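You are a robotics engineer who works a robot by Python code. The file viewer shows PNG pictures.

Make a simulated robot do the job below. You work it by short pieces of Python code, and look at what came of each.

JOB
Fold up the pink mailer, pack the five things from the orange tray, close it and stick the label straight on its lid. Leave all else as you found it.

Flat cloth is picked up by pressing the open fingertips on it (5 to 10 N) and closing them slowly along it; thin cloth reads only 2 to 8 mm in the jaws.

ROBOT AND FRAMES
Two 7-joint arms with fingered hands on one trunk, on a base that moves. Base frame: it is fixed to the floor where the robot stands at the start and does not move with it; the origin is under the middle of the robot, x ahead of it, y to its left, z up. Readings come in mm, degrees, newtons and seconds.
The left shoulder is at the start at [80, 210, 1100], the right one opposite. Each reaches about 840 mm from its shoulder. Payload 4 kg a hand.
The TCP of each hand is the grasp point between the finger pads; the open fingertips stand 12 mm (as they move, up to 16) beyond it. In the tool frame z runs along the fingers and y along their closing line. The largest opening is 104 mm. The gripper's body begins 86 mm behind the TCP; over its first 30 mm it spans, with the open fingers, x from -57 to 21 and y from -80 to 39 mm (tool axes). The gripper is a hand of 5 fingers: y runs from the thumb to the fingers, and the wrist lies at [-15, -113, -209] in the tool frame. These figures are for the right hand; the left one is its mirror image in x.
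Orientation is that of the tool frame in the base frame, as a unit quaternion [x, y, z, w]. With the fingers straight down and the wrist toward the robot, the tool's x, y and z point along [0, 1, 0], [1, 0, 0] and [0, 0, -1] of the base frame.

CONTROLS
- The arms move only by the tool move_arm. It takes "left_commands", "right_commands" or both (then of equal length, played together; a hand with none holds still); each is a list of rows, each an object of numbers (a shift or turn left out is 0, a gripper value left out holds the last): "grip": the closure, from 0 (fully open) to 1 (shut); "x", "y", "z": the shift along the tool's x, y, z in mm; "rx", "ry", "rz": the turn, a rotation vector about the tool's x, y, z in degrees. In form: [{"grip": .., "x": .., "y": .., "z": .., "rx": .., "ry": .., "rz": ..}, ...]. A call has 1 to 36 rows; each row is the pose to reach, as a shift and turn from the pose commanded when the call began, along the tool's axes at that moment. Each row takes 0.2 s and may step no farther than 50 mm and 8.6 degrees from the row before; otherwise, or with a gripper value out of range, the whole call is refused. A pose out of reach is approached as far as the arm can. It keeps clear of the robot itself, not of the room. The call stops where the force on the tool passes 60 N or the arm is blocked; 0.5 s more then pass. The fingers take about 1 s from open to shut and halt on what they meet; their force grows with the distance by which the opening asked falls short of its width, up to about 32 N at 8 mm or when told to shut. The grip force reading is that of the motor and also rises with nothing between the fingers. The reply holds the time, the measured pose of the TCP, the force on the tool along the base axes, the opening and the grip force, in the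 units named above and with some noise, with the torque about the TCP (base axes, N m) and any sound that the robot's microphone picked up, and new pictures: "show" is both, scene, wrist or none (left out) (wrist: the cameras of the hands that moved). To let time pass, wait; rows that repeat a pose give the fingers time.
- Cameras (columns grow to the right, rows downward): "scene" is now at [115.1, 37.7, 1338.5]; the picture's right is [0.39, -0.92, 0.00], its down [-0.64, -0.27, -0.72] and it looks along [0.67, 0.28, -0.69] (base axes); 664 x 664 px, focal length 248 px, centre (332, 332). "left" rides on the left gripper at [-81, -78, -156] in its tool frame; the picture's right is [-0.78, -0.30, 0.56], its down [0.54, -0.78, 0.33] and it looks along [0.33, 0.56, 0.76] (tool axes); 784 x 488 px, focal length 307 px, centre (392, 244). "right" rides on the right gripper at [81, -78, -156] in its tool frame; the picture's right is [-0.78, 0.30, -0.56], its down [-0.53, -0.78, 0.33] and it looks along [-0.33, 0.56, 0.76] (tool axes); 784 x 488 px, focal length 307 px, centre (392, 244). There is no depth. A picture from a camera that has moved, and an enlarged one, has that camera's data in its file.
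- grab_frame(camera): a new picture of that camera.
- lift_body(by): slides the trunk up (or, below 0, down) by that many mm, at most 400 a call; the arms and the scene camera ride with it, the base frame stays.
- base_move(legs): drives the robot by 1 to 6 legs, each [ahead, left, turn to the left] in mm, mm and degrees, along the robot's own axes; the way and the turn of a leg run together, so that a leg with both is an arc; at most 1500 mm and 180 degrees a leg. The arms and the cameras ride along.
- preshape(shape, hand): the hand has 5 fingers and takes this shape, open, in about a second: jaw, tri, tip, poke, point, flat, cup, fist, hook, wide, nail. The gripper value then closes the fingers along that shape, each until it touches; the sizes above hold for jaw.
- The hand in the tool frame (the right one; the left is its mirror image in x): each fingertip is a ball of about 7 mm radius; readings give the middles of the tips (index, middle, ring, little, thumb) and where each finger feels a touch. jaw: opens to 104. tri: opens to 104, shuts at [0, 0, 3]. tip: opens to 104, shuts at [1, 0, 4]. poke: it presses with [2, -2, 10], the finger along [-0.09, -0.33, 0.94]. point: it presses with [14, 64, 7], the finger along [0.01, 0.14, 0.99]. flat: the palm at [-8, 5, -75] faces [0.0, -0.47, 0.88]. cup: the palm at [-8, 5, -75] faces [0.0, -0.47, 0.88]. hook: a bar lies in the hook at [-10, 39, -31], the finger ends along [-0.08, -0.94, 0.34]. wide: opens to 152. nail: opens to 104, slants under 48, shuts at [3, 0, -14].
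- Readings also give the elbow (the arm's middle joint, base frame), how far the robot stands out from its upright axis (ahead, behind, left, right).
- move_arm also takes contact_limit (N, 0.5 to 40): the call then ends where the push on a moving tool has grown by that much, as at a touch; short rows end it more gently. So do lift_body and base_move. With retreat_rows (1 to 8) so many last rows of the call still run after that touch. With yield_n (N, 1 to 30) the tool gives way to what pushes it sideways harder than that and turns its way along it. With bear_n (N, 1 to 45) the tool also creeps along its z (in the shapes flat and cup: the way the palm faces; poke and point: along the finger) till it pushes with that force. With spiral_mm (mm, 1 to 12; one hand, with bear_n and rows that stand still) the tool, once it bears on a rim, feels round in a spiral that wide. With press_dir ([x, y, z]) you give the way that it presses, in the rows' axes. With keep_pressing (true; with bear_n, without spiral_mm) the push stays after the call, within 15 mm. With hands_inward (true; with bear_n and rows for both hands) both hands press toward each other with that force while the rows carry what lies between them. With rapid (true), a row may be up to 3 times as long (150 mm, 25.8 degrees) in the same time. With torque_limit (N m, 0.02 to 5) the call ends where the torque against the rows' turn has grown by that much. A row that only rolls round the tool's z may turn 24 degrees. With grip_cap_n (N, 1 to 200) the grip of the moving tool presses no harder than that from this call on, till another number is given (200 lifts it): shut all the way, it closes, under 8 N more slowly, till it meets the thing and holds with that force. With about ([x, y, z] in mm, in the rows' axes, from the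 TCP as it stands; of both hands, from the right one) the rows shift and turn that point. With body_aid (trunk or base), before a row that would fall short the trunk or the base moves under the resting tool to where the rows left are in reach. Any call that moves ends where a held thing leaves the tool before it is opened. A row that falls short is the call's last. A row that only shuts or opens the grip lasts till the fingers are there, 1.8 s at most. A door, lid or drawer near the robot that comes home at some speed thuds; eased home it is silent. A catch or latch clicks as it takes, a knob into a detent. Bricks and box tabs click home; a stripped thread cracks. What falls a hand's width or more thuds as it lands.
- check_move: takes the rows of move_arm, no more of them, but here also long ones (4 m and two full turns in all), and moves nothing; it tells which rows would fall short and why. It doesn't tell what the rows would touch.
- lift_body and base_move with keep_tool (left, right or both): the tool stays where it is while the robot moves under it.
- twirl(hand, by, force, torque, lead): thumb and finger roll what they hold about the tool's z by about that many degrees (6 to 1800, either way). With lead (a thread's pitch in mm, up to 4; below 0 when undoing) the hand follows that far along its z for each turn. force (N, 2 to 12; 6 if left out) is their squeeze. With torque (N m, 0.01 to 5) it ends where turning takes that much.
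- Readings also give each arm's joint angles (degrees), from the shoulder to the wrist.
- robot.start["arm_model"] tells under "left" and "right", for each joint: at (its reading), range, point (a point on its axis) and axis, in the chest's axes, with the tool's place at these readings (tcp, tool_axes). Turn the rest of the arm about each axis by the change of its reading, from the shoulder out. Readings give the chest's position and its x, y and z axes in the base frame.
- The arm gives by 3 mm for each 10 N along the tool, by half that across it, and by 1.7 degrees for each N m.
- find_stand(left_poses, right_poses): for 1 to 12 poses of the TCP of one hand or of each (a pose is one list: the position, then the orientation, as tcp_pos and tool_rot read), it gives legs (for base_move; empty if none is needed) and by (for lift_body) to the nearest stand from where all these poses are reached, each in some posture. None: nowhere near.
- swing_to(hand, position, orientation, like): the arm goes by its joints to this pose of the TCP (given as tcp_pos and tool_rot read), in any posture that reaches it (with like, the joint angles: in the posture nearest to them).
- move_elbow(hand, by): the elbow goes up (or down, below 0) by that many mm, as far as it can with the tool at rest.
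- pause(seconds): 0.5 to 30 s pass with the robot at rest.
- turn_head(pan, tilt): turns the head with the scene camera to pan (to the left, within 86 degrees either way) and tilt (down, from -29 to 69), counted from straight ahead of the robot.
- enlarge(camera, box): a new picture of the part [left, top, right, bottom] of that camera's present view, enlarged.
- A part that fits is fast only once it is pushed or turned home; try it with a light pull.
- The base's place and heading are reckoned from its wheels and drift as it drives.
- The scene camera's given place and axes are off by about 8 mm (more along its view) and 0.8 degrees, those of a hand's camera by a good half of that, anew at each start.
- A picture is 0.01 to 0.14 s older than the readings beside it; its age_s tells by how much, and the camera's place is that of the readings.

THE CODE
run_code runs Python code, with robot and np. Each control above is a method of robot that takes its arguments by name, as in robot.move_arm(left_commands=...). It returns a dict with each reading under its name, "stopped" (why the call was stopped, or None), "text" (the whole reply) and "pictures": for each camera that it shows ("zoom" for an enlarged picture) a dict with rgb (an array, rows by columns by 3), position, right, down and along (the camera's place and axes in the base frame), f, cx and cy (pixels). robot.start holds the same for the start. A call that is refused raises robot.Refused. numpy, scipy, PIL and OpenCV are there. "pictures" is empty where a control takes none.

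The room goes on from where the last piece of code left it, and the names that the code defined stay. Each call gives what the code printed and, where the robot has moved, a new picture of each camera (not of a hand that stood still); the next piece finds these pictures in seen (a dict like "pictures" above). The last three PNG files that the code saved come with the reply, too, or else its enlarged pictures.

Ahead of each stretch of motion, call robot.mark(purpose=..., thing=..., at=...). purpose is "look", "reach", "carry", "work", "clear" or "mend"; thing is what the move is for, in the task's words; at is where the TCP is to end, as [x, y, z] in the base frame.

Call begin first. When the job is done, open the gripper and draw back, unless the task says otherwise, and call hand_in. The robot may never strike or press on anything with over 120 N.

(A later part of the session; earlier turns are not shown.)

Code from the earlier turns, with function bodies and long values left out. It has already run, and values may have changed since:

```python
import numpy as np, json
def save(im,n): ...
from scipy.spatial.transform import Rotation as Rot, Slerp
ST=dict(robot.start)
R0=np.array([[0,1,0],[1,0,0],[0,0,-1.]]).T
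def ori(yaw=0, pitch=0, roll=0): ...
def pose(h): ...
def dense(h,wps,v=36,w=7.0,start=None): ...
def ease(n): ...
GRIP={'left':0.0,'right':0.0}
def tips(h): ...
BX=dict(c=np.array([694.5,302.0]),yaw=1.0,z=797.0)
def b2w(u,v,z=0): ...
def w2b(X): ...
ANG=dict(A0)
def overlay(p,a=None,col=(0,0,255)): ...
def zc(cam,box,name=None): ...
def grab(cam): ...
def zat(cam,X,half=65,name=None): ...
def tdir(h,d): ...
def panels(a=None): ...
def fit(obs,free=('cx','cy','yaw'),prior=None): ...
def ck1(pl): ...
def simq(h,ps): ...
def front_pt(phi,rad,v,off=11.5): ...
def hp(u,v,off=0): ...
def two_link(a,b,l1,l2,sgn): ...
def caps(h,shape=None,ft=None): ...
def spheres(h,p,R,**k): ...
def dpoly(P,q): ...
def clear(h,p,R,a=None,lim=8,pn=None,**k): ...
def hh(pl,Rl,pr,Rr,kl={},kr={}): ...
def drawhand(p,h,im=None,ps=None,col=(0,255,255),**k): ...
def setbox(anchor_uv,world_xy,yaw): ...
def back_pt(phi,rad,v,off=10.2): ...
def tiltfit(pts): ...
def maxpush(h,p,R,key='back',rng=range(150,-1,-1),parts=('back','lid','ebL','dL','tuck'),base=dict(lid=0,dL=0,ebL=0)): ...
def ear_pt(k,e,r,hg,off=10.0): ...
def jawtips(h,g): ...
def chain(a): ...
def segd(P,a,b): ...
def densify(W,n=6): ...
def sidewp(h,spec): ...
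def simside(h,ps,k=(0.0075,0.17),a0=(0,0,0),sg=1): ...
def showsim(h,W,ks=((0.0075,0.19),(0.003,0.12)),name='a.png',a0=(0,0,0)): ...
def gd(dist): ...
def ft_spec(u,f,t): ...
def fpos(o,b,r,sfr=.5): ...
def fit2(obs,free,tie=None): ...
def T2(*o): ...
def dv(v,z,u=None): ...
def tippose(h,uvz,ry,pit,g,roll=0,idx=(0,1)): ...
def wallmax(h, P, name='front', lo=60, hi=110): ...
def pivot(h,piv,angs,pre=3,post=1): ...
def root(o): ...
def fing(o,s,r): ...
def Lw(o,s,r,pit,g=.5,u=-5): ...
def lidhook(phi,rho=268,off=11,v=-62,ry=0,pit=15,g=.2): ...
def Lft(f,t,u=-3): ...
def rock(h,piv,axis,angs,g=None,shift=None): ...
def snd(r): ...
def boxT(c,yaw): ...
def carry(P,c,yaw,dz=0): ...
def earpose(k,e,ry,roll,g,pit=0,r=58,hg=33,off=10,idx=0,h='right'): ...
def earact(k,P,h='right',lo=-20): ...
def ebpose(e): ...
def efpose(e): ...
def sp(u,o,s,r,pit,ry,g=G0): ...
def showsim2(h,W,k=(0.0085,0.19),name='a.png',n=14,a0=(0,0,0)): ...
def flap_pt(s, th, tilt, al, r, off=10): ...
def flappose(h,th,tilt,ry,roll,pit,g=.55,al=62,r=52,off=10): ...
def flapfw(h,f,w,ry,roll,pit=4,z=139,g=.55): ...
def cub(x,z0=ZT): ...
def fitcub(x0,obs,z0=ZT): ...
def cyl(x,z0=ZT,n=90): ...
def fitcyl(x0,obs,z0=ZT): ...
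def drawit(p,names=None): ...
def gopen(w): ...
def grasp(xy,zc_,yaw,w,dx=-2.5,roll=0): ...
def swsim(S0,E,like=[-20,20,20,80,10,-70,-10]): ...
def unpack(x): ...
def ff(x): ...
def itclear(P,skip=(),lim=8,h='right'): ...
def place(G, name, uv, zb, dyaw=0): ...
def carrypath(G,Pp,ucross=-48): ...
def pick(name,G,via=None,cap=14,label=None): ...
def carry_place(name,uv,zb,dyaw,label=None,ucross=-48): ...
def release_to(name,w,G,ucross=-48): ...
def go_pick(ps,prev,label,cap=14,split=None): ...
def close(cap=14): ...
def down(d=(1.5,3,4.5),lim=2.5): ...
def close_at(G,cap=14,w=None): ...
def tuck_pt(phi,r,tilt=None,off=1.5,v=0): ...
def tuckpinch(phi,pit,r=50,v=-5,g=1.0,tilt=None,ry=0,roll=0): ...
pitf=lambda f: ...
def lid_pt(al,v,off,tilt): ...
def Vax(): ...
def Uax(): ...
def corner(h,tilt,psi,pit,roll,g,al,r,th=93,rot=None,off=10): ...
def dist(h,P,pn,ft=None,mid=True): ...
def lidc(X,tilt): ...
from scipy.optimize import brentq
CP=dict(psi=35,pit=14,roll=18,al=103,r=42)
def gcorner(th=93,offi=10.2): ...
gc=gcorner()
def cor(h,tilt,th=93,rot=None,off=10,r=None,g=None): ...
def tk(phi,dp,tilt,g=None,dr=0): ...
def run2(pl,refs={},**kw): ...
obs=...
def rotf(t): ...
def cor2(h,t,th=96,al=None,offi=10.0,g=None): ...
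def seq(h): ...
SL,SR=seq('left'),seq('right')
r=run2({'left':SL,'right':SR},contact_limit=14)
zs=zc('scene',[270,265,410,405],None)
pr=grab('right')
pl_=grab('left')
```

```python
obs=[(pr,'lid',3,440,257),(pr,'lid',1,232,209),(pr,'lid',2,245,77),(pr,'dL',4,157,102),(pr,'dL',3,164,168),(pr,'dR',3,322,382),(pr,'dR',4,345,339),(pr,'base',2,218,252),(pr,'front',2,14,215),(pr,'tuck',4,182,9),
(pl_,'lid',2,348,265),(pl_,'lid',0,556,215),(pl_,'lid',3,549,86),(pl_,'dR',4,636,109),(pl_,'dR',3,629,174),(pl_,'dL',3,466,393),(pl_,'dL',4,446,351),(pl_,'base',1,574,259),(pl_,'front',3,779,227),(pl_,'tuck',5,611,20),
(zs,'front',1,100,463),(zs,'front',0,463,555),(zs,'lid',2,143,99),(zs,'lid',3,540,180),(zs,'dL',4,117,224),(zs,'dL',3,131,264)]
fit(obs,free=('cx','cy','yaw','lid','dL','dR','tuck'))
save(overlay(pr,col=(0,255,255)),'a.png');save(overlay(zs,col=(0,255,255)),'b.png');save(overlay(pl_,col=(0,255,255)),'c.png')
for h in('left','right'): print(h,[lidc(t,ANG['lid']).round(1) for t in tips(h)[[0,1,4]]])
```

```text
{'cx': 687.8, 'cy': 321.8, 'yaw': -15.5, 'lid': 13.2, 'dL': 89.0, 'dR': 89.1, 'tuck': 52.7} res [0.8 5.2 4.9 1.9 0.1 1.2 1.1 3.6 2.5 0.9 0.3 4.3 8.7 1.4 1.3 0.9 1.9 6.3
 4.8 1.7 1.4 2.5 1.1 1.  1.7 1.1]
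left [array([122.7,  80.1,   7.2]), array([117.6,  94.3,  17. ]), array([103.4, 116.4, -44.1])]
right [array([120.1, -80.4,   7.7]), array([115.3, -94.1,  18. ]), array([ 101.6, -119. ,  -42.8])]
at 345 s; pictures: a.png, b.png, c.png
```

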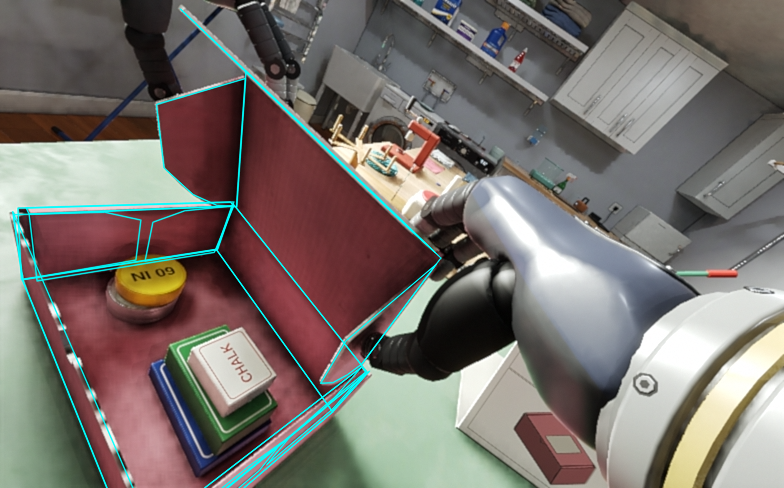

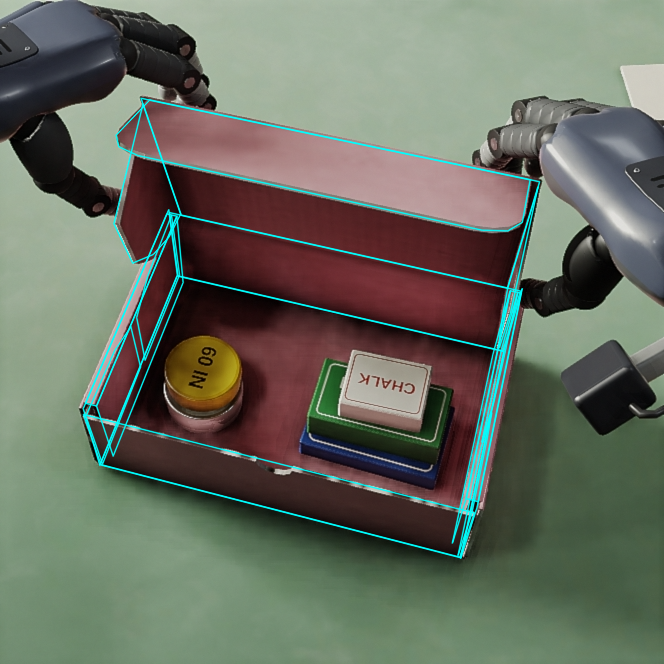

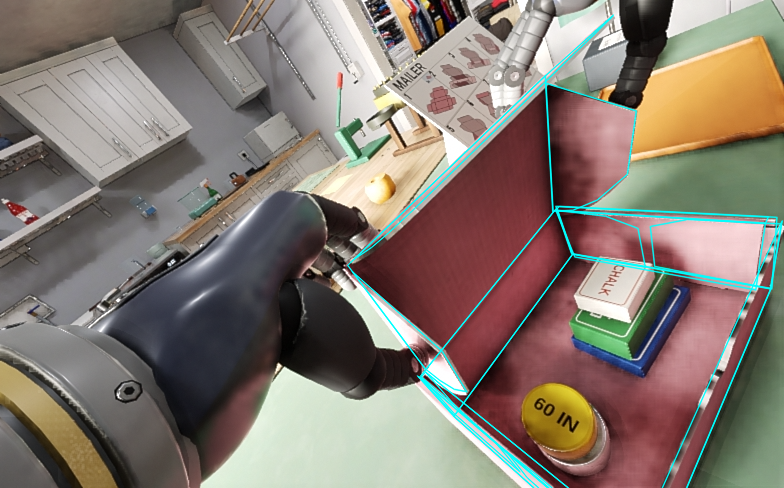

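```python
def cor3(h,t,th=95,al=100,offi=7.5,off=7,g=None):
    g=g or gc
    mk=lambda r:corner(h,t,CP['psi'],CP['pit'],CP['roll'],g,al,r,th,rotf2(t),off)
    r=brentq(lambda r:lidc(mk(r)[0]+mk(r)[1]@jawtips(h,g)[0],t)[2]-offi,10,70);return mk(r)
def rotf2(t): return float(np.interp(t,[13,22,30,40,50,60],[17,23,28,31,32,32]))
TS=[(14.5,93,101),(17,95,100),(20,95,99),(23.5,95,98),(27,95,97),(31,95,97),(35,95,97),(39.5,94,97),(44,94,98),(48,93,99)]
SL=[(*cor3('left',*a)[:2],None) for a in TS];SR=[(*cor3('right',*a)[:2],None) for a in TS]
print(ck1({'left':SL,'right':SR}));print(simq('right',SR)[-1],w2b(pose('left')[0]).round(1),w2b(pose('right')[0]).round(1))
for a,t in zip(SL,TS): print(w2b(a[0]).round(1),w2b(a[0]+a[1]@jawtips('left',gc)[4]).round(),lidc(a[0]+a[1]@jawtips('left',gc)[0],t[0]).round())
robot.mark(purpose='work',thing='dust flaps and lid of the mailer',at=SR[-1][0].round().tolist())
r=run2({'left':SL,'right':SR},contact_limit=8);snd(r)
print(w2b(pose('right')[0]),w2b(SR[-1][0]),w2b(pose('left')[0]),w2b(SL[-1][0]))
ANG.update(lid=48,dL=93,dR=93)
zs=zc('scene',[270,275,410,415],None);pr=grab('right');pl_=grab('left')
save(overlay(pr,col=(0,255,255)),'a.png');save(overlay(zs,col=(0,255,255)),'b.png');save(overlay(pl_,col=(0,255,255)),'c.png')
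```

```text
every row is in reach
[-23. -21.  14. 112.  45. -20. -43.] [ 33.8 102.3 181.4] [  35.  -103.3  179.7]
[ 32.5  99.6 179.6] [  9. 115. 160.] [121.  77.   8.]
[ 28.2  98.1 176.2] [  5. 113. 156.] [119.  75.   8.]
[ 23.3  98.1 172. ] [  1. 113. 151.] [117.  75.   8.]
[ 18.  98. 167.] [ -3. 113. 145.] [115.  75.   8.]
[ 13.   98.  161.7] [ -7. 113. 139.] [113.  75.   8.]
[  7.4  97.9 156.1] [-12. 113. 132.] [111.  75.   8.]
[  2.5  97.9 149.7] [-16. 113. 126.] [108.  75.   7.]
[ -2.3  98.7 142.3] [-21. 114. 118.] [105.  76.   8.]
[ -6.7  98.6 135. ] [-25. 114. 110.] [103.  76.   7.]
[-10.   99.4 128.4] [-28. 114. 103.] [100.  76.   7.]
t 348.5 stopped: None
left [705.0, 419.4, 930.3] [0.897, 0.282, 0.114, 0.321] F [1.9, 1.6, 2.8] gap 51.1 gf 0.1 q [5.0, 8.0, 7.3, 88.3, 72.3, -69.1, -79.4]
right [653.2, 229.0, 931.6] [0.514, 0.788, 0.277, 0.195] F [0.0, -0.9, 0.0] gap 52.1 gf 0.1 q [-23.2, -20.9, 15.0, 111.9, 47.0, -20.1, -44.4]
  >> left_touch: [[-8.8, 28.8, 5.2], -, -, -, [-4.8, -30.1, 4.1]]
  >> right_touch: [-, -, -, -, [5.5, -30.0, 5.0]]
['time: 348.5']
[ -8.5 -98.7 128.2] [-10.  -99.4 128.4] [ -9.5  98.7 126.9] [-10.   99.4 128.4]
at 349 s; pictures: scene, right, left, a.png, b.png, c.png
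```

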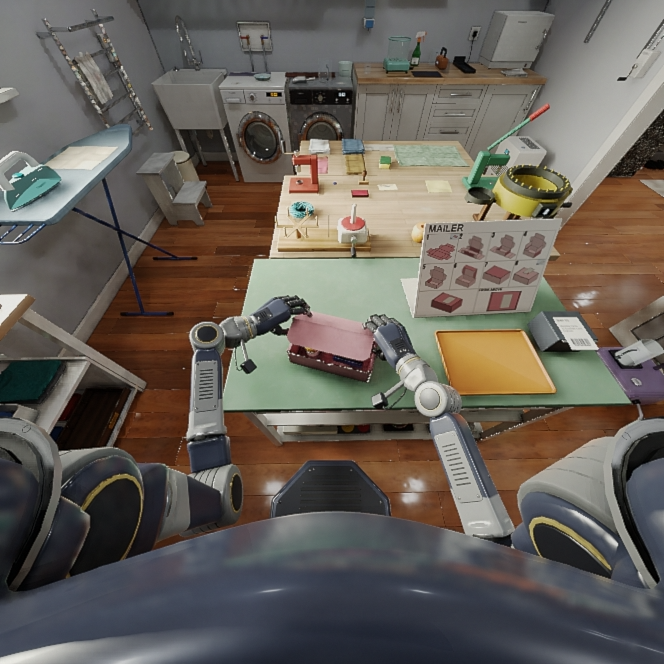

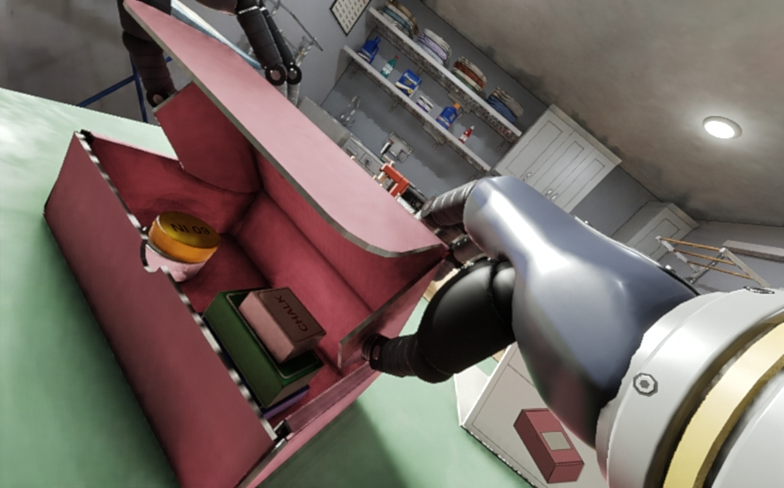

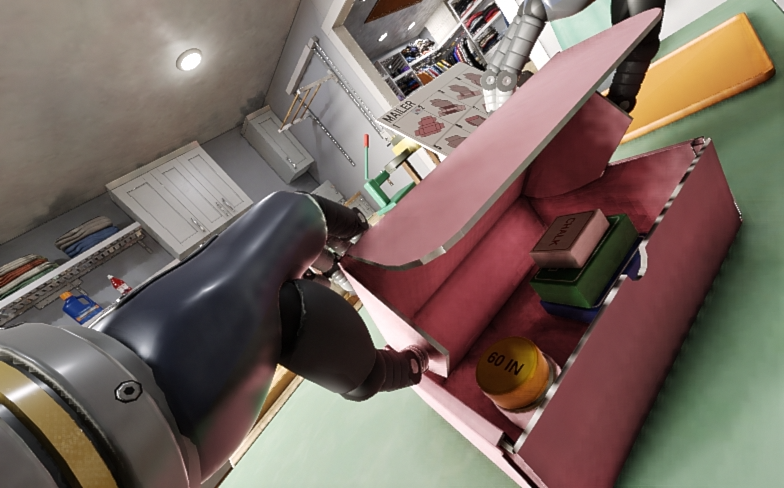

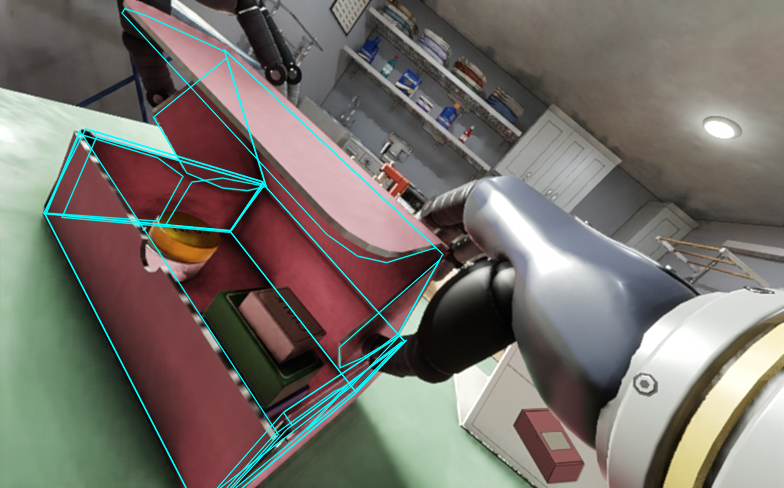

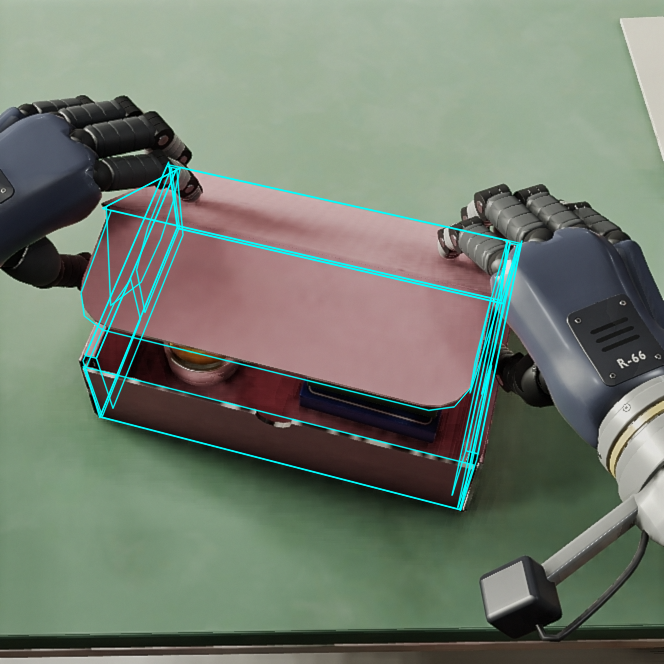

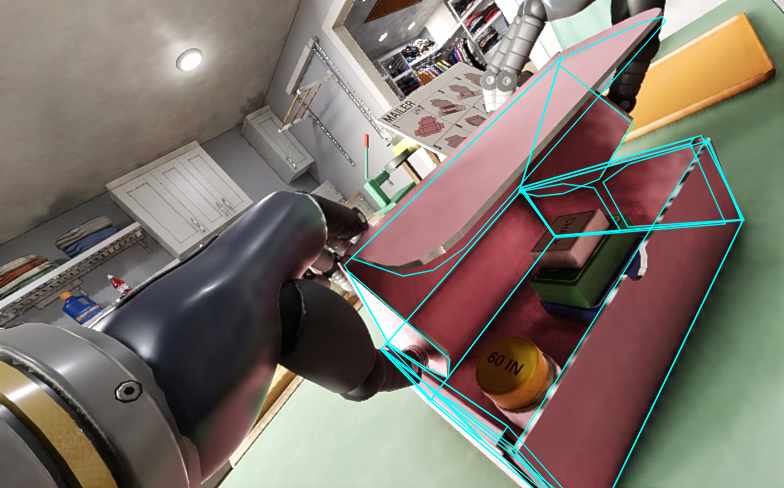

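```python
obs=[(pr,'lid',3,446,249),(pr,'lid',1,261,191),(pr,'dL',4,154,112),(pr,'dL',3,181,164),(pr,'dR',3,340,369),(pr,'dR',4,340,342),(pr,'base',2,227,234),(pr,'front',2,77,134),(pr,'front',1,44,214),(pr,'front',3,275,441),(pr,'tuck',4,124,4),
(pl_,'lid',2,342,261),(pl_,'lid',0,526,195),(pl_,'dR',4,632,119),(pl_,'dL',3,446,376),(pl_,'dL',4,447,353),(pl_,'front',3,710,140),(pl_,'front',0,741,219),(pl_,'tuck',5,659,13),
(zs,'front',1,99,417),(zs,'front',0,463,511),(zs,'lid',2,168,163)]
fit(obs,free=('cx','cy','yaw','lid','dL','dR','tuck'))
def at_tip(h,X,R_,g,i): return (X-R_@jawtips(h,g)[i],R_,g)
pl0,Rl0=pose('left');pr0,Rr0=pose('right')
iL=lidc(tips('left')[0],ANG['lid']);iR=lidc(tips('right')[0],ANG['lid']);print(iL,iR)
RLh=ori(BX['yaw']-80,-8,0);sl=Slerp([0,1],Rot.from_matrix([Rl0,RLh]));print(np.degrees(Rot.from_matrix(RLh@Rl0.T).magnitude()))
n=16;s_=ease(n);psL=[];TL=[]
for s in s_:
    t=np.interp(s,[0,.35,1],[ANG['lid'],55,58]);al=np.interp(s,[0,.3,1],[iL[0],iL[0],40]);v=np.interp(s,[0,.12,.4,.6,1],[iL[1],84,84,74,38])
    psL.append((*at_tip('left',lid_pt(al,v,7.5,t),sl(min(1,s*1.15)).as_matrix(),gc,0)[:2],None));TL.append(t)
gR=.05;RRt=ori(BX['yaw']-22,30,0)
def thumb_on_tuck(phi,t,r,off=7.5,v=15): return at_tip('right',tuck_pt(phi,r,t,off,v),RRt,gR,4)
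PT=thumb_on_tuck(52,57,52,20)
sr=Slerp([0,1],Rot.from_matrix([Rr0,RRt]));d_=lambda u,v,z:b2w(u,v,z)-b2w(0,0,0)
WR=[(pr0+d_(2,-14,10),Rr0,gc),(pr0+d_(-8,-26,50),sr(.25).as_matrix(),.4),(b2w(-40,-70,212),sr(.7).as_matrix(),.15),(PT[0]+d_(-2,-12,14),RRt,gR),PT]
GRIP['right']=gc;L_,fn=dense('right',WR,32,7);print(L_)
psR=[(pr0+d_(0,-2,0),Rr0,None)]+[fn(t) for t in ease(n-1)]
print(ck1({'left':psL,'right':psR}));qL=simq('left',psL);qR=simq('right',psR)
for i,(a,b) in enumerate(zip(psL,psR)):
    a_={'lid':TL[i],'dL':90,'dR':90};gb=b[2] or gc
    print(i,round(TL[i]),qL[i],[c for c in clear('left',a[0],a[1],a_,lim=5,ft=jawtips('left',gc)) if c[1]!='t0'],'|',w2b(b[0]).round(),qR[i],clear('right',b[0],b[1],a_,lim=7,ft=jawtips('right',gb)),hh(a[0],a[1],b[0],b[1],{},{'ft':jawtips('right',gb)}))
```

```text
{'cx': 686.1, 'cy': 321.7, 'yaw': -15.4, 'lid': 46.4, 'dL': 91.8, 'dR': 93.5, 'tuck': 52.1} res [ 1.4  6.4  0.1  6.1  2.   1.6  4.1  2.4  1.6  1.6  2.5  0.9  7.4  0.4
  1.1  1.8  2.5  3.6  0.3  2.2  1.9 41.6]
[98.55032517 76.73174965  5.89126534] [ 98.13208922 -75.49606205   7.37734204]
61.71325240499008
9.909663254619469
every row is in reach
0 47 [  6.   9.   8.  88.  71. -71. -79.] [('dL', 't4', -2)] | [  -7. -100.  128.] [-23. -21.  15. 112.  46. -20. -44.] [('lid', 't0', -1), ('dR', 't4', -5), ('dR', 'th2', 5)] ('f0', 'f0', 139)
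1 48 [  7.  12.   7.  88.  68. -75. -78.] [('dL', 't4', 4)] | [  -6. -106.  133.] [-23. -21.  16. 113.  48. -22. -45.] [('lid', 't0', 6), ('dR', 't4', 2)] ('f0', 'f0', 148)
2 50 [  7.  15.   7.  87.  64. -80. -77.] [] | [  -6. -115.  144.] [-20. -21.  14. 115.  42. -23. -40.] [] ('f0', 't0', 158)
3 52 [  8.  17.   5.  86.  61. -83. -76.] [] | [  -9. -120.  159.] [ -9. -22.   3. 120.  25. -24. -25.] [] ('f0', 't0', 164)
4 53 [  8.  20.   4.  85.  57. -87. -76.] [] | [ -13. -123.  172.] [  2. -23.  -9. 123.   8. -26. -12.] [] ('f0', 't0', 170)
5 55 [  8.  23.   3.  83.  54. -90. -76.] [] | [ -16. -124.  182.] [ 13. -25. -23. 126.  -9. -28.  -1.] [] ('f0', 't0', 175)
6 55 [  7.  27.   1.  80.  52. -92. -76.] [] | [ -20. -118.  191.] [ 24. -27. -37. 126. -26. -31.  10.] [] ('f0', 't0', 173)
7 56 [  6.  30.  -1.  77.  49. -93. -76.] [] | [ -25. -108.  200.] [ 35. -30. -52. 126. -43. -35.  20.] [] ('f0', 't0', 163)
8 56 [  5.  34.  -3.  74.  47. -95. -76.] [] | [-30. -95. 206.] [ 44. -34. -65. 124. -60. -38.  29.] [] ('f0', 't0', 153)
9 56 [  4.  37.  -6.  70.  44. -96. -76.] [] | [-36. -81. 211.] [ 50. -40. -75. 120. -75. -41.  38.] [] ('cam', 'cam', 128)
10 57 [  2.  41.  -8.  66.  42. -97. -76.] [] | [-41. -68. 212.] [ 55. -44. -81. 115. -88. -45.  47.] [] ('cam', 'cam', 104)
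11 57 [  1.  44. -10.  62.  41. -98. -77.] [] | [-47. -53. 211.] [ 59. -46. -87. 109. -98. -51.  55.] [] ('cam', 'cam', 85)
12 57 [ -1.  48. -12.  57.  39. -98. -77.] [('lid', 't4', 4), ('dL', 't4', 4)] | [-54. -36. 207.] [  63.  -48.  -92.  102. -106.  -58.   62.] [] ('cam', 'cam', 75)
13 58 [ -3.  49. -13.  54.  39. -97. -77.] [('lid', 't4', 3), ('dL', 't4', 3)] | [-60. -20. 202.] [  68.  -51.  -96.   95. -111.  -65.   69.] [] ('cam', 'cam', 68)
14 58 [ -3.  50. -13.  53.  39. -96. -77.] [('lid', 't4', 3), ('dL', 't4', 4)] | [-61.  -9. 193.] [  70.  -51.  -97.   90. -113.  -67.   72.] [] ('palm', 't0', 64)
15 58 [ -4.  50. -13.  52.  39. -96. -77.] [('lid', 't4', 3), ('dL', 't4', 5)] | [-59.  -3. 186.] [  71.  -51.  -98.   88. -113.  -67.   74.] [] ('palm', 't0', 58)
at 349 s; pictures: scene
```

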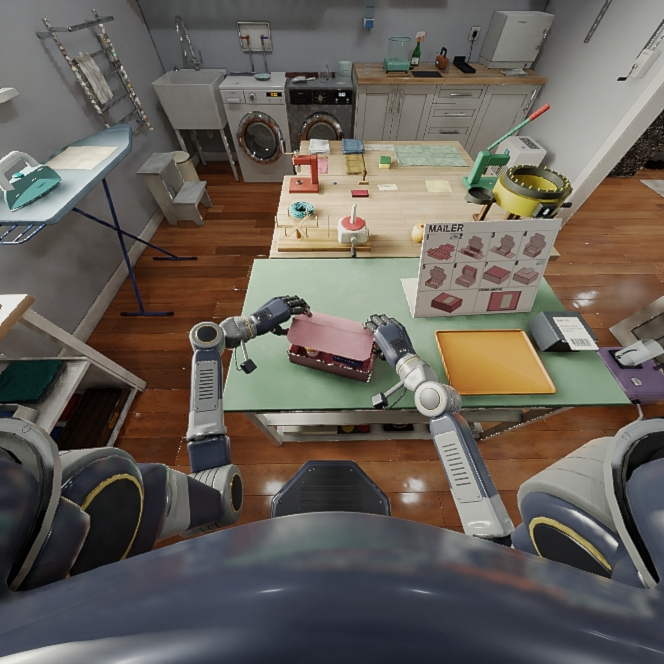

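```python
RLh=ori(BX['yaw']-80,-14,0);sl=Slerp([0,1],Rot.from_matrix([Rl0,RLh]))
n=17;s_=ease(n);psL=[];TL=[]
for s in s_:
    t=np.interp(s,[0,.35,1],[ANG['lid'],55,58.5]);al=np.interp(s,[0,.3,1],[iL[0],iL[0],40]);v=np.interp(s,[0,.12,.4,.6,1],[iL[1],84,84,74,36])
    psL.append((*at_tip('left',lid_pt(al,v,np.interp(s,[0,.3],[6,7]),t),sl(min(1,s*1.15)).as_matrix(),gc,0)[:2],None));TL.append(t)
RRt=ori(BX['yaw']-14,22,0);PT=thumb_on_tuck(52,57,52,20,v=10)
WR=[(pr0+d_(3,-14,10),Rot.from_rotvec(Vax()*np.radians(3)).as_matrix()@Rr0,gc),(pr0+d_(0,-26,52),ori(BX['yaw']+36,24,-26),.4),(b2w(-22,-105,208),ori(BX['yaw']+22,14,-12),.25),(b2w(-42,-50,205),ori(BX['yaw']+2,16,-2),.1),(PT[0]+d_(-1,-10,12),RRt,gR),PT]
GRIP['right']=gc;L_,fn=dense('right',WR,32,7);print(L_,np.degrees(Rot.from_matrix(Rr0@R0.T).as_euler('ZXY')))
psR=[(pr0+d_(0,-2,0),Rr0,None)]+[fn(t) for t in ease(n-1)]
print(ck1({'left':psL,'right':psR}));qL=simq('left',psL);qR=simq('right',psR)
for i,(a,b) in enumerate(zip(psL,psR)):
    a_={'lid':TL[i],'dL':90,'dR':90};gb=b[2] or gc
    print(i,round(TL[i]),qL[i],[c for c in clear('left',a[0],a[1],a_,lim=5,ft=jawtips('left',gc)) if c[1]!='t0'],'|',w2b(b[0]).round(),qR[i],clear('right',b[0],b[1],a_,lim=7,ft=jawtips('right',gb)),hh(a[0],a[1],b[0],b[1],{},{'ft':jawtips('right',gb)}))
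E=thumb_on_tuck(106,62,46,v=10);print(w2b(E[0]+E[1]@jawtips('right',gR)[4]),clear('right',E[0],E[1],{'lid':62,'tuck':106},lim=15,ft=jawtips('right',gR)),hh(*psL[-1][:2],E[0],E[1],{},{'ft':jawtips('right',gR)}),simq('right',psR+[E])[-1])
```

```text
14.386422010874853 [ 23.30306676  -1.29306879 -39.58645406]
every row is in reach
0 47 [  6.   9.   8.  88.  71. -71. -79.] [('dL', 't4', -2)] | [  -7. -100.  128.] [-23. -21.  15. 112.  46. -20. -44.] [('lid', 't0', -1), ('lid', 't1', 7), ('dR', 't4', -5), ('dR', 'th2', 5)] ('f0', 'f0', 139)
1 48 [  6.  11.   7.  88.  68. -75. -78.] [('dL', 't4', 4)] | [  -5. -109.  135.] [-21. -20.  16. 114.  46. -26. -42.] [('dR', 't4', 4)] ('f0', 'f0', 150)
2 50 [  7.  14.   7.  88.  63. -79. -77.] [] | [  -4. -115.  146.] [-18. -19.  14. 117.  35. -31. -35.] [] ('f0', 'f0', 157)
3 51 [  7.  17.   5.  87.  60. -83. -75.] [] | [  -4. -119.  157.] [-15. -17.   8. 121.  19. -36. -27.] [] ('f0', 'f0', 157)
4 53 [  7.  20.   4.  87.  56. -86. -75.] [] | [  -5. -122.  166.] [-14. -15.   3. 124.   6. -41. -22.] [] ('f0', 'f0', 159)
5 55 [  7.  23.   2.  85.  53. -89. -74.] [] | [  -6. -124.  174.] [-14. -13.  -1. 125.  -7. -48. -17.] [] ('f0', 'f0', 158)
6 55 [  7.  26.   1.  83.  50. -91. -74.] [] | [  -8. -124.  183.] [-15.  -9.  -5. 126. -16. -56. -13.] [] ('f0', 'f0', 158)
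7 56 [  6.  29.  -1.  80.  47. -93. -74.] [] | [ -12. -121.  194.] [-15.  -4.  -8. 127. -19. -66.  -6.] [] ('f0', 'f0', 155)
8 56 [  5.  32.  -4.  77.  44. -95. -74.] [] | [ -17. -114.  204.] [-16.   2. -10. 127. -22. -77.   1.] [] ('f0', 't0', 149)
9 56 [  4.  36.  -6.  74.  42. -96. -74.] [] | [ -22. -106.  208.] [-18.   8. -11. 125. -24. -86.   8.] [] ('f0', 't0', 139)
10 57 [  2.  39.  -8.  70.  40. -97. -74.] [] | [-27. -92. 208.] [-21.   9. -13. 123. -30. -89.  19.] [] ('palm', 'f0', 121)
11 57 [  0.  42. -10.  66.  38. -98. -74.] [] | [-34. -73. 207.] [-25.  12. -16. 120. -36. -93.  30.] [] ('palm', 't0', 97)
12 57 [ -2.  46. -12.  62.  36. -99. -74.] [] | [-41. -54. 205.] [-29.  14. -17. 116. -41. -97.  40.] [] ('palm', 't0', 74)
13 58 [ -4.  49. -14.  57.  35. -99. -74.] [] | [-46. -38. 203.] [ -33.   17.  -19.  111.  -47. -101.   50.] [] ('palm', 't0', 58)
14 58 [ -5.  50. -15.  54.  34. -98. -74.] [] | [-52. -23. 197.] [ -37.   20.  -21.  104.  -52. -105.   59.] [] ('palm', 't0', 50)
15 58 [ -5.  51. -15.  53.  34. -97. -74.] [] | [-55. -10. 188.] [ -39.   22.  -21.   99.  -54. -107.   66.] [] ('palm', 't0', 45)
16 58 [ -6.  51. -15.  52.  34. -97. -74.] [] | [-54.  -3. 179.] [ -40.   22.  -21.   96.  -54. -106.   68.] [] ('palm', 't0', 38)
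[-71.2  10.   98.8] [('lid', 'th2', 6), ('lid', 'th1', 7), ('lid', 'thenar', 13), ('tuck', 't4', -2), ('tuck', 'th2', 2), ('tuck', 'th1', 7)] ('f0', 't0', 16) [-36.  19. -20.  88. -52. -95.  75.]
at 349 s; pictures: scene
```

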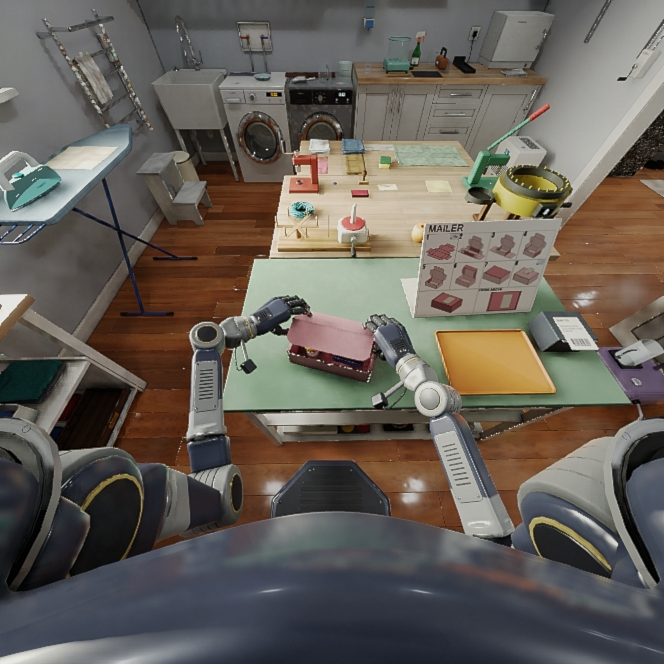

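```python
RRt=ori(BX['yaw']-12,35,0);PT=thumb_on_tuck(52,57,52,20,v=8)
WR=[(pr0+d_(3,-14,10),Rot.from_rotvec(Vax()*np.radians(3)).as_matrix()@Rr0,gc),(pr0+d_(0,-26,52),ori(BX['yaw']+36,24,-26),.4),(b2w(-22,-105,210),ori(BX['yaw']+22,18,-12),.25),(b2w(-44,-52,212),ori(BX['yaw']+3,26,-2),.1),(PT[0]+d_(-1,-10,12),RRt,gR),PT]
GRIP['right']=gc;L_,fn=dense('right',WR,32,7);print(L_)
psR=[(pr0+d_(0,-2,0),Rr0,None)]+[fn(t) for t in ease(n-1)]
t_=ck1({'left':psL,'right':psR});print(t_);qR=simq('right',psR);bad=[]
for i,(a,b) in enumerate(zip(psL,psR)):
    a_={'lid':TL[i],'dL':90,'dR':90};gb=b[2] or gc;c=clear('right',b[0],b[1],a_,lim=7,ft=jawtips('right',gb));d=hh(a[0],a[1],b[0],b[1],{},{'ft':jawtips('right',gb)})
    print(i,qR[i],c,d)
    if i>1 and (c or d[2]<25): bad.append(i)
E=thumb_on_tuck(106,62,46,v=8);print(clear('right',E[0],E[1],{'lid':62,'tuck':106},lim=15,ft=jawtips('right',gR)),hh(*psL[-1][:2],E[0],E[1],{},{'ft':jawtips('right',gR)}))
assert 'every row' in t_ and not bad and abs(qR[:,5]).max()<108 and qR[:,0].max()<0
robot.mark(purpose='reach',thing='tuck flap of the mailer, lid held down',at=PT[0].round().tolist())
r=run2({'left':psL,'right':psR});snd(r)
print(lidc(tips('left')[0],58),w2b(pose('right')[0]),w2b(PT[0]))
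ANG.update(lid=58,dL=90,dR=90)
zs=zc('scene',[260,275,400,415],None);pr=grab('right');pl_=grab('left')
save(overlay(pr,col=(0,255,255)),'a.png');save(overlay(zs,col=(0,255,255)),'b.png');save(overlay(pl_,col=(0,255,255)),'c.png')
```

```text
14.105346361897064
every row is in reach
0 [-23. -21.  15. 112.  46. -20. -44.] [('lid', 't0', -1), ('lid', 't1', 7), ('dR', 't4', -5), ('dR', 'th2', 5)] ('f0', 'f0', 139)
1 [-21. -20.  16. 113.  46. -25. -42.] [('dR', 't4', 4)] ('f0', 'f0', 150)
2 [-18. -19.  14. 117.  36. -31. -35.] [] ('f0', 'f0', 157)
3 [-15. -17.   9. 121.  20. -36. -28.] [] ('f0', 'f0', 157)
4 [-14. -15.   4. 123.   6. -41. -22.] [] ('f0', 't0', 159)
5 [-14. -13.  -1. 125.  -6. -47. -18.] [] ('f0', 'f0', 158)
6 [-15. -10.  -5. 126. -16. -54. -14.] [] ('f0', 'f0', 157)
7 [-15.  -6.  -8. 127. -20. -63.  -5.] [] ('f0', 'f0', 155)
8 [-16.  -0. -10. 128. -23. -73.   2.] [] ('f0', 't0', 149)
9 [-18.   4. -12. 127. -26. -81.  10.] [] ('palm', 'f0', 140)
10 [-22.   4. -15. 125. -35. -81.  22.] [] ('palm', 't0', 121)
11 [-26.   5. -19. 122. -44. -84.  34.] [] ('palm', 't0', 98)
12 [-30.   8. -21. 118. -51. -88.  46.] [] ('palm', 't0', 78)
13 [-34.  11. -24. 112. -59. -93.  55.] [] ('palm', 't0', 66)
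14 [-38.  15. -26. 104. -65. -99.  64.] [] ('palm', 't0', 62)
15 [ -40.   17.  -27.   97.  -67. -103.   70.] [] ('palm', 't0', 58)
16 [ -41.   18.  -27.   95.  -67. -103.   72.] [] ('palm', 't0', 50)
[('tuck', 't4', -2), ('tuck', 'th2', 7)] ('f0', 't0', 21)
t 352.5 stopped: None
left [751.3, 372.0, 916.9] [0.991, -0.044, 0.007, -0.123] F [2.5, 1.4, 4.2] gap 51.3 gf 0.1 q [-6.1, 51.2, -15.1, 52.8, 34.2, -96.5, -73.1]
right [627.9, 336.4, 993.4] [0.814, 0.495, 0.157, 0.259] F [-0.4, -0.8, -0.1] gap 97.9 gf 0.0 q [-40.7, 17.3, -27.0, 95.2, -67.4, -102.6, 72.0]
  >> left_touch: [[-9.9, 34.4, 12.3], -, -, -, -]
['time: 352.5']
[39.0687051  34.11421453  9.37025565] [-60.   -1.3 190. ] [-59.7  -1.5 189.7]
at 353 s; pictures: scene, right, left, a.png, b.png, c.png
```

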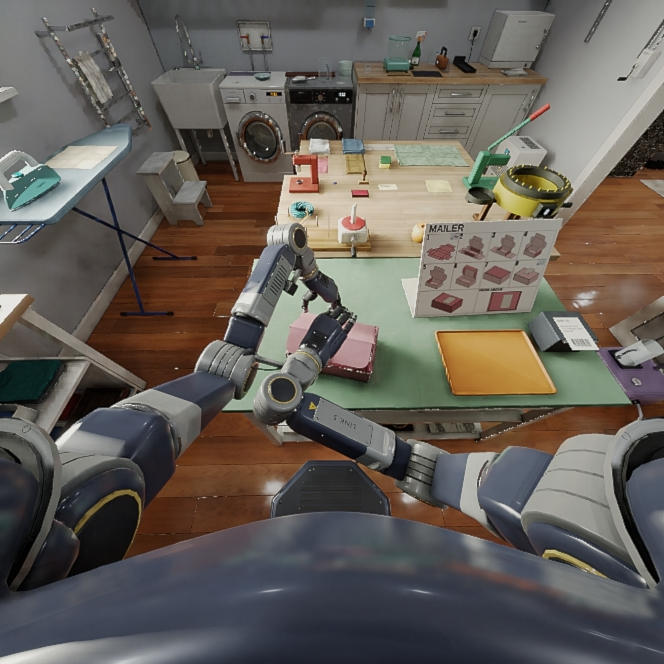

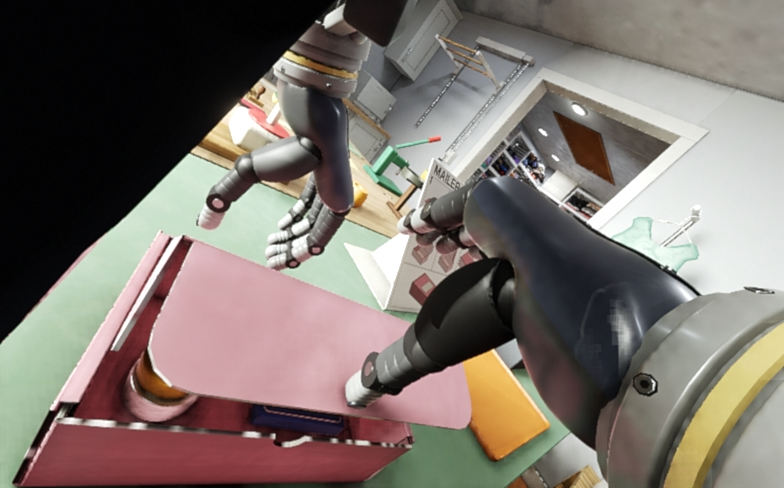

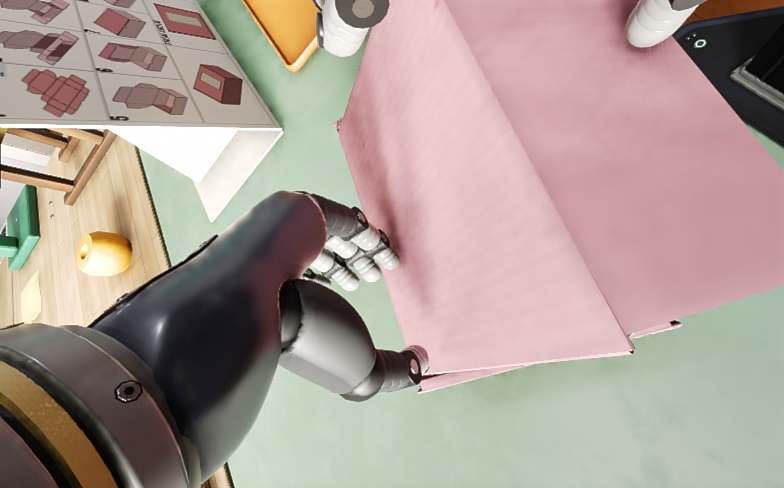

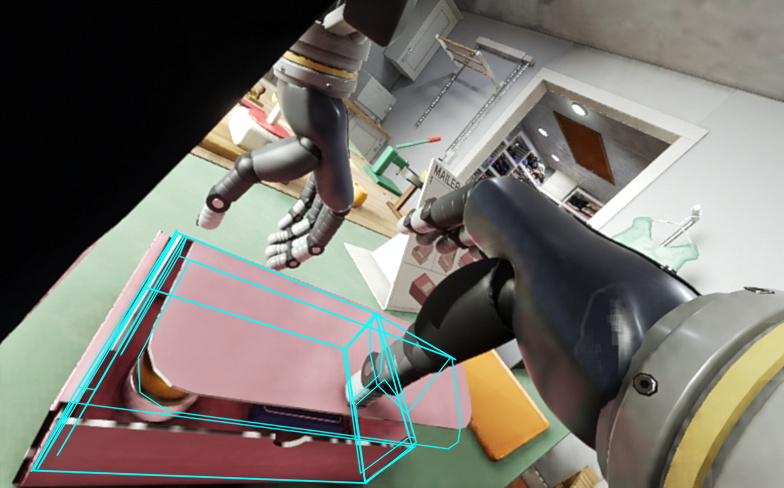

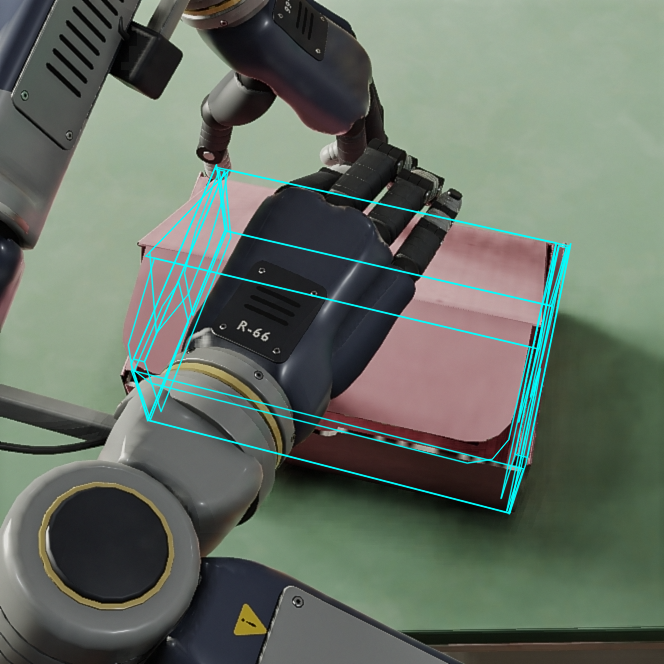

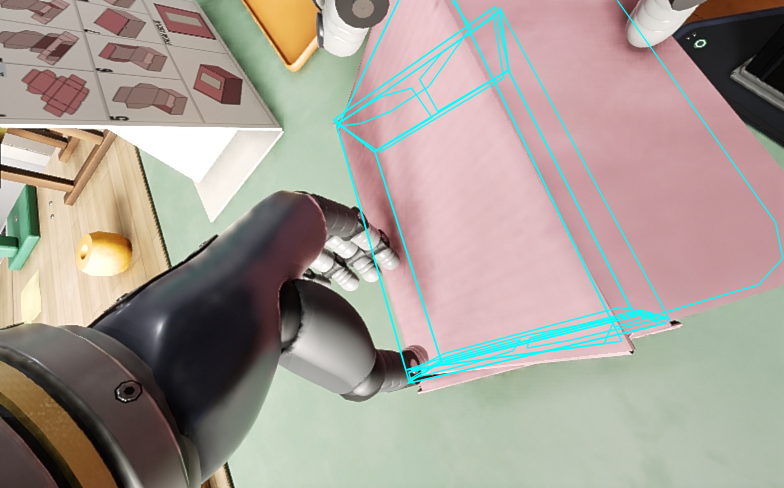

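```python
obs=[(pr,'lid',2,192,239),(pr,'front',2,57,420),(pr,'front',1,25,484),(pr,'front',3,412,445),(pr,'front',0,366,480),(pr,'dL',4,114,349),(pr,'tuck',4,176,387),(pr,'tuck',5,463,429),
(pl_,'lid',2,632,351),(pl_,'lid',1,424,376),(pl_,'back',3,339,126),(pl_,'front',2,680,324),
(zs,'front',0,508,513),(zs,'lid',2,141,244),(zs,'lid',3,533,326),(zs,'front',3,530,463),(zs,'tuck',5,482,442)]
fit(obs,free=('cx','cy','yaw','lid','tuck'))
save(overlay(pr,col=(0,255,255)),'a.png');save(overlay(zs,col=(0,255,255)),'b.png');save(overlay(pl_,col=(0,255,255)),'c.png')
print(lidc(tips('left')[0],ANG['lid']),w2b(tips('right')[4]),w2b(tuck_pt(ANG['tuck'],52,off=7.5)))
def seg3(P,a,b):
    t=np.clip((P-a)@(b-a)/((b-a)@(b-a)),0,1);return np.linalg.norm(P-a-t*(b-a))
eL=np.array(ST['left_elbow']);pl0,Rl0=pose('left');wL=pl0+Rl0@[15,-113,-209];pr0,Rr0=pose('right');cR=pr0+Rr0@[87,-87,-168]
print(eL,wL,cR,seg3(cR,eL,wL),seg3(cR,eL,np.array([272,544,1267.])),pr0+Rr0@[-15,-113,-209])
```

```text
{'cx': 684.2, 'cy': 325.9, 'yaw': -13.5, 'lid': 53.3, 'tuck': 50.9} res [4.2 2.3 1.3 1.6 2.6 3.3 3.9 0.6 0.8 5.6 2.8 4.8 1.4 0.6 4.  4.7 4.8]
[36.52630778 28.80120319  8.44926127] [-100.9    7.6  155.7] [-94.9   0.  155.7]
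[ 496.2  524.7 1061.7] [ 770.74206186  428.94170307 1147.23594744] [ 518.79798779  491.04793751 1080.24910107] 25.822686756024172 44.57801602195402 [ 431.9912142   421.17833614 1098.79156212]
at 353 s; pictures: a.png, b.png, c.png
```

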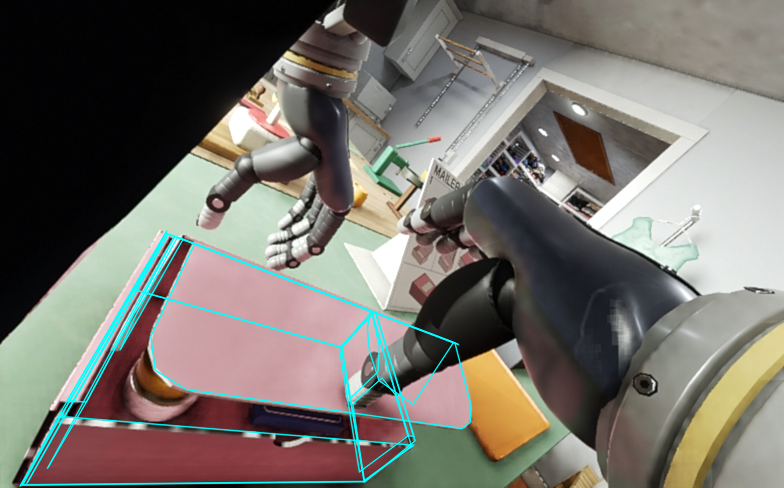

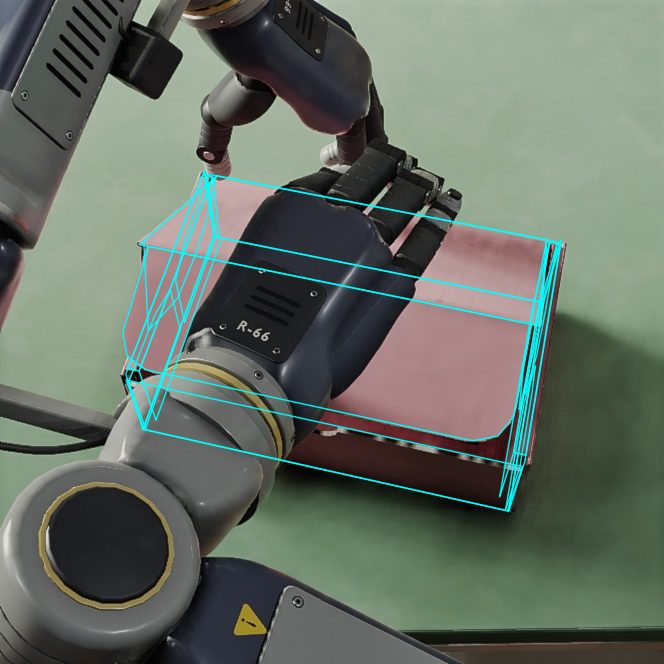

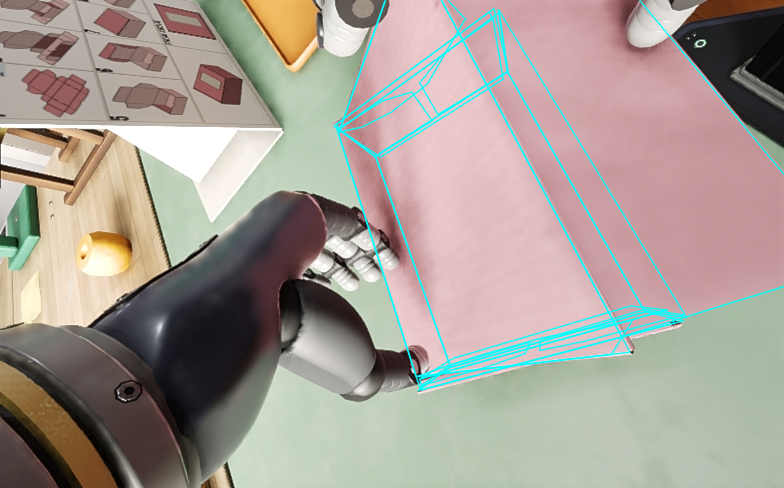

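```python
iL=lidc(tips('left')[0],ANG['lid']);fL=np.array(ST['left_fingertips'][0]);fR=np.array(ST['right_fingertips'][4]);print(iL,fR)
def Lp(al,t,off=None,v=None,R_=None):
    R_=Rl0 if R_ is None else R_
    return (lid_pt(al,iL[1] if v is None else v,iL[2] if off is None else off,t)-R_@fL,R_,None)
def Rp(phi,t,r,v,hd,pit=35,off=7.5):
    R_=ori(BX['yaw']+hd,pit,0);return (tuck_pt(phi,r,t,off,v)-R_@fR,R_,None)
S=[(52,54,56,2,-10),(56,55,54,-5,-5),(62,56,53,-11,-1),(69,57,52,-16,2),(76,58,51,-19,3),(83,58.5,50,-20,3),(90,59,49,-20,3),(96,59,48,-20,3),(101,59,47,-20,3),(105,59,46,-20,3)]
SR=[Rp(*a) for a in S];SL=[Lp(iL[0],a[1]) for a in S]
for a,b,s in zip(SL,SR,S): print(s[0],w2b(b[0]+b[1]@fR).round(),round(seg3(b[0]+b[1]@[87,-87,-168],eL,wL)),hh(a[0],a[1],b[0],b[1]),[c for c in clear('right',b[0],b[1],{'lid':s[1],'tuck':s[0]},lim=6) if c[1]!='t4'])
t_=ck1({'left':SL,'right':SR});print(t_);assert 'every row' in t_
robot.mark(purpose='work',thing='tuck flap of the mailer',at=SR[-1][0].round().tolist())
r=run2({'left':SL,'right':SR},contact_limit=9);snd(r)
ANG.update(lid=59,tuck=105)
zs=zc('scene',[260,275,400,415],None);pr=grab('right');pl_=grab('left')
save(overlay(pr,col=(0,255,255)),'a.png');save(overlay(zs,col=(0,255,255)),'b.png');save(overlay(pl_,col=(0,255,255)),'c.png')
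```

```text
[36.52630778 28.80120319  8.44926127] [ -0.4 -56.5   2. ]
52 [-100.    2.  151.] 38 ('palm', 't0', 47) []
56 [-98.  -5. 145.] 55 ('palm', 't0', 43) []
62 [-97. -11. 137.] 70 ('palm', 't0', 40) []
69 [-94. -16. 129.] 82 ('palm', 't0', 37) []
76 [-91. -19. 121.] 89 ('palm', 't0', 35) []
83 [-87. -20. 116.] 91 ('palm', 't0', 32) []
90 [-82. -20. 111.] 92 ('palm', 't0', 29) []
96 [-78. -20. 109.] 93 ('palm', 't0', 26) []
101 [-74. -20. 107.] 94 ('palm', 't0', 23) []
105 [-70. -20. 107.] 94 ('f0', 't0', 21) []
every row is in reach
t 355.7 stopped: None
left [749.3, 373.2, 914.0] [0.992, -0.044, 0.008, -0.122] F [1.8, -1.0, 3.6] gap 51.5 gf 0.0 q [-6.0, 50.5, -15.1, 53.5, 34.2, -96.3, -73.1]
right [654.3, 313.9, 944.7] [0.736, 0.608, 0.191, 0.228] F [-2.8, 1.3, 1.4] gap 94.4 gf 0.0 q [-30.1, 0.9, -22.7, 102.0, -64.5, -70.2, 68.6]
  >> left_touch: [[-10.1, 35.0, 12.1], -, -, -, -]
  >> right_touch: [-, -, -, -, [-0.9, -53.8, 7.2]]
['time: 355.7']
at 356 s; pictures: scene, right, a.png, b.png, c.png
```

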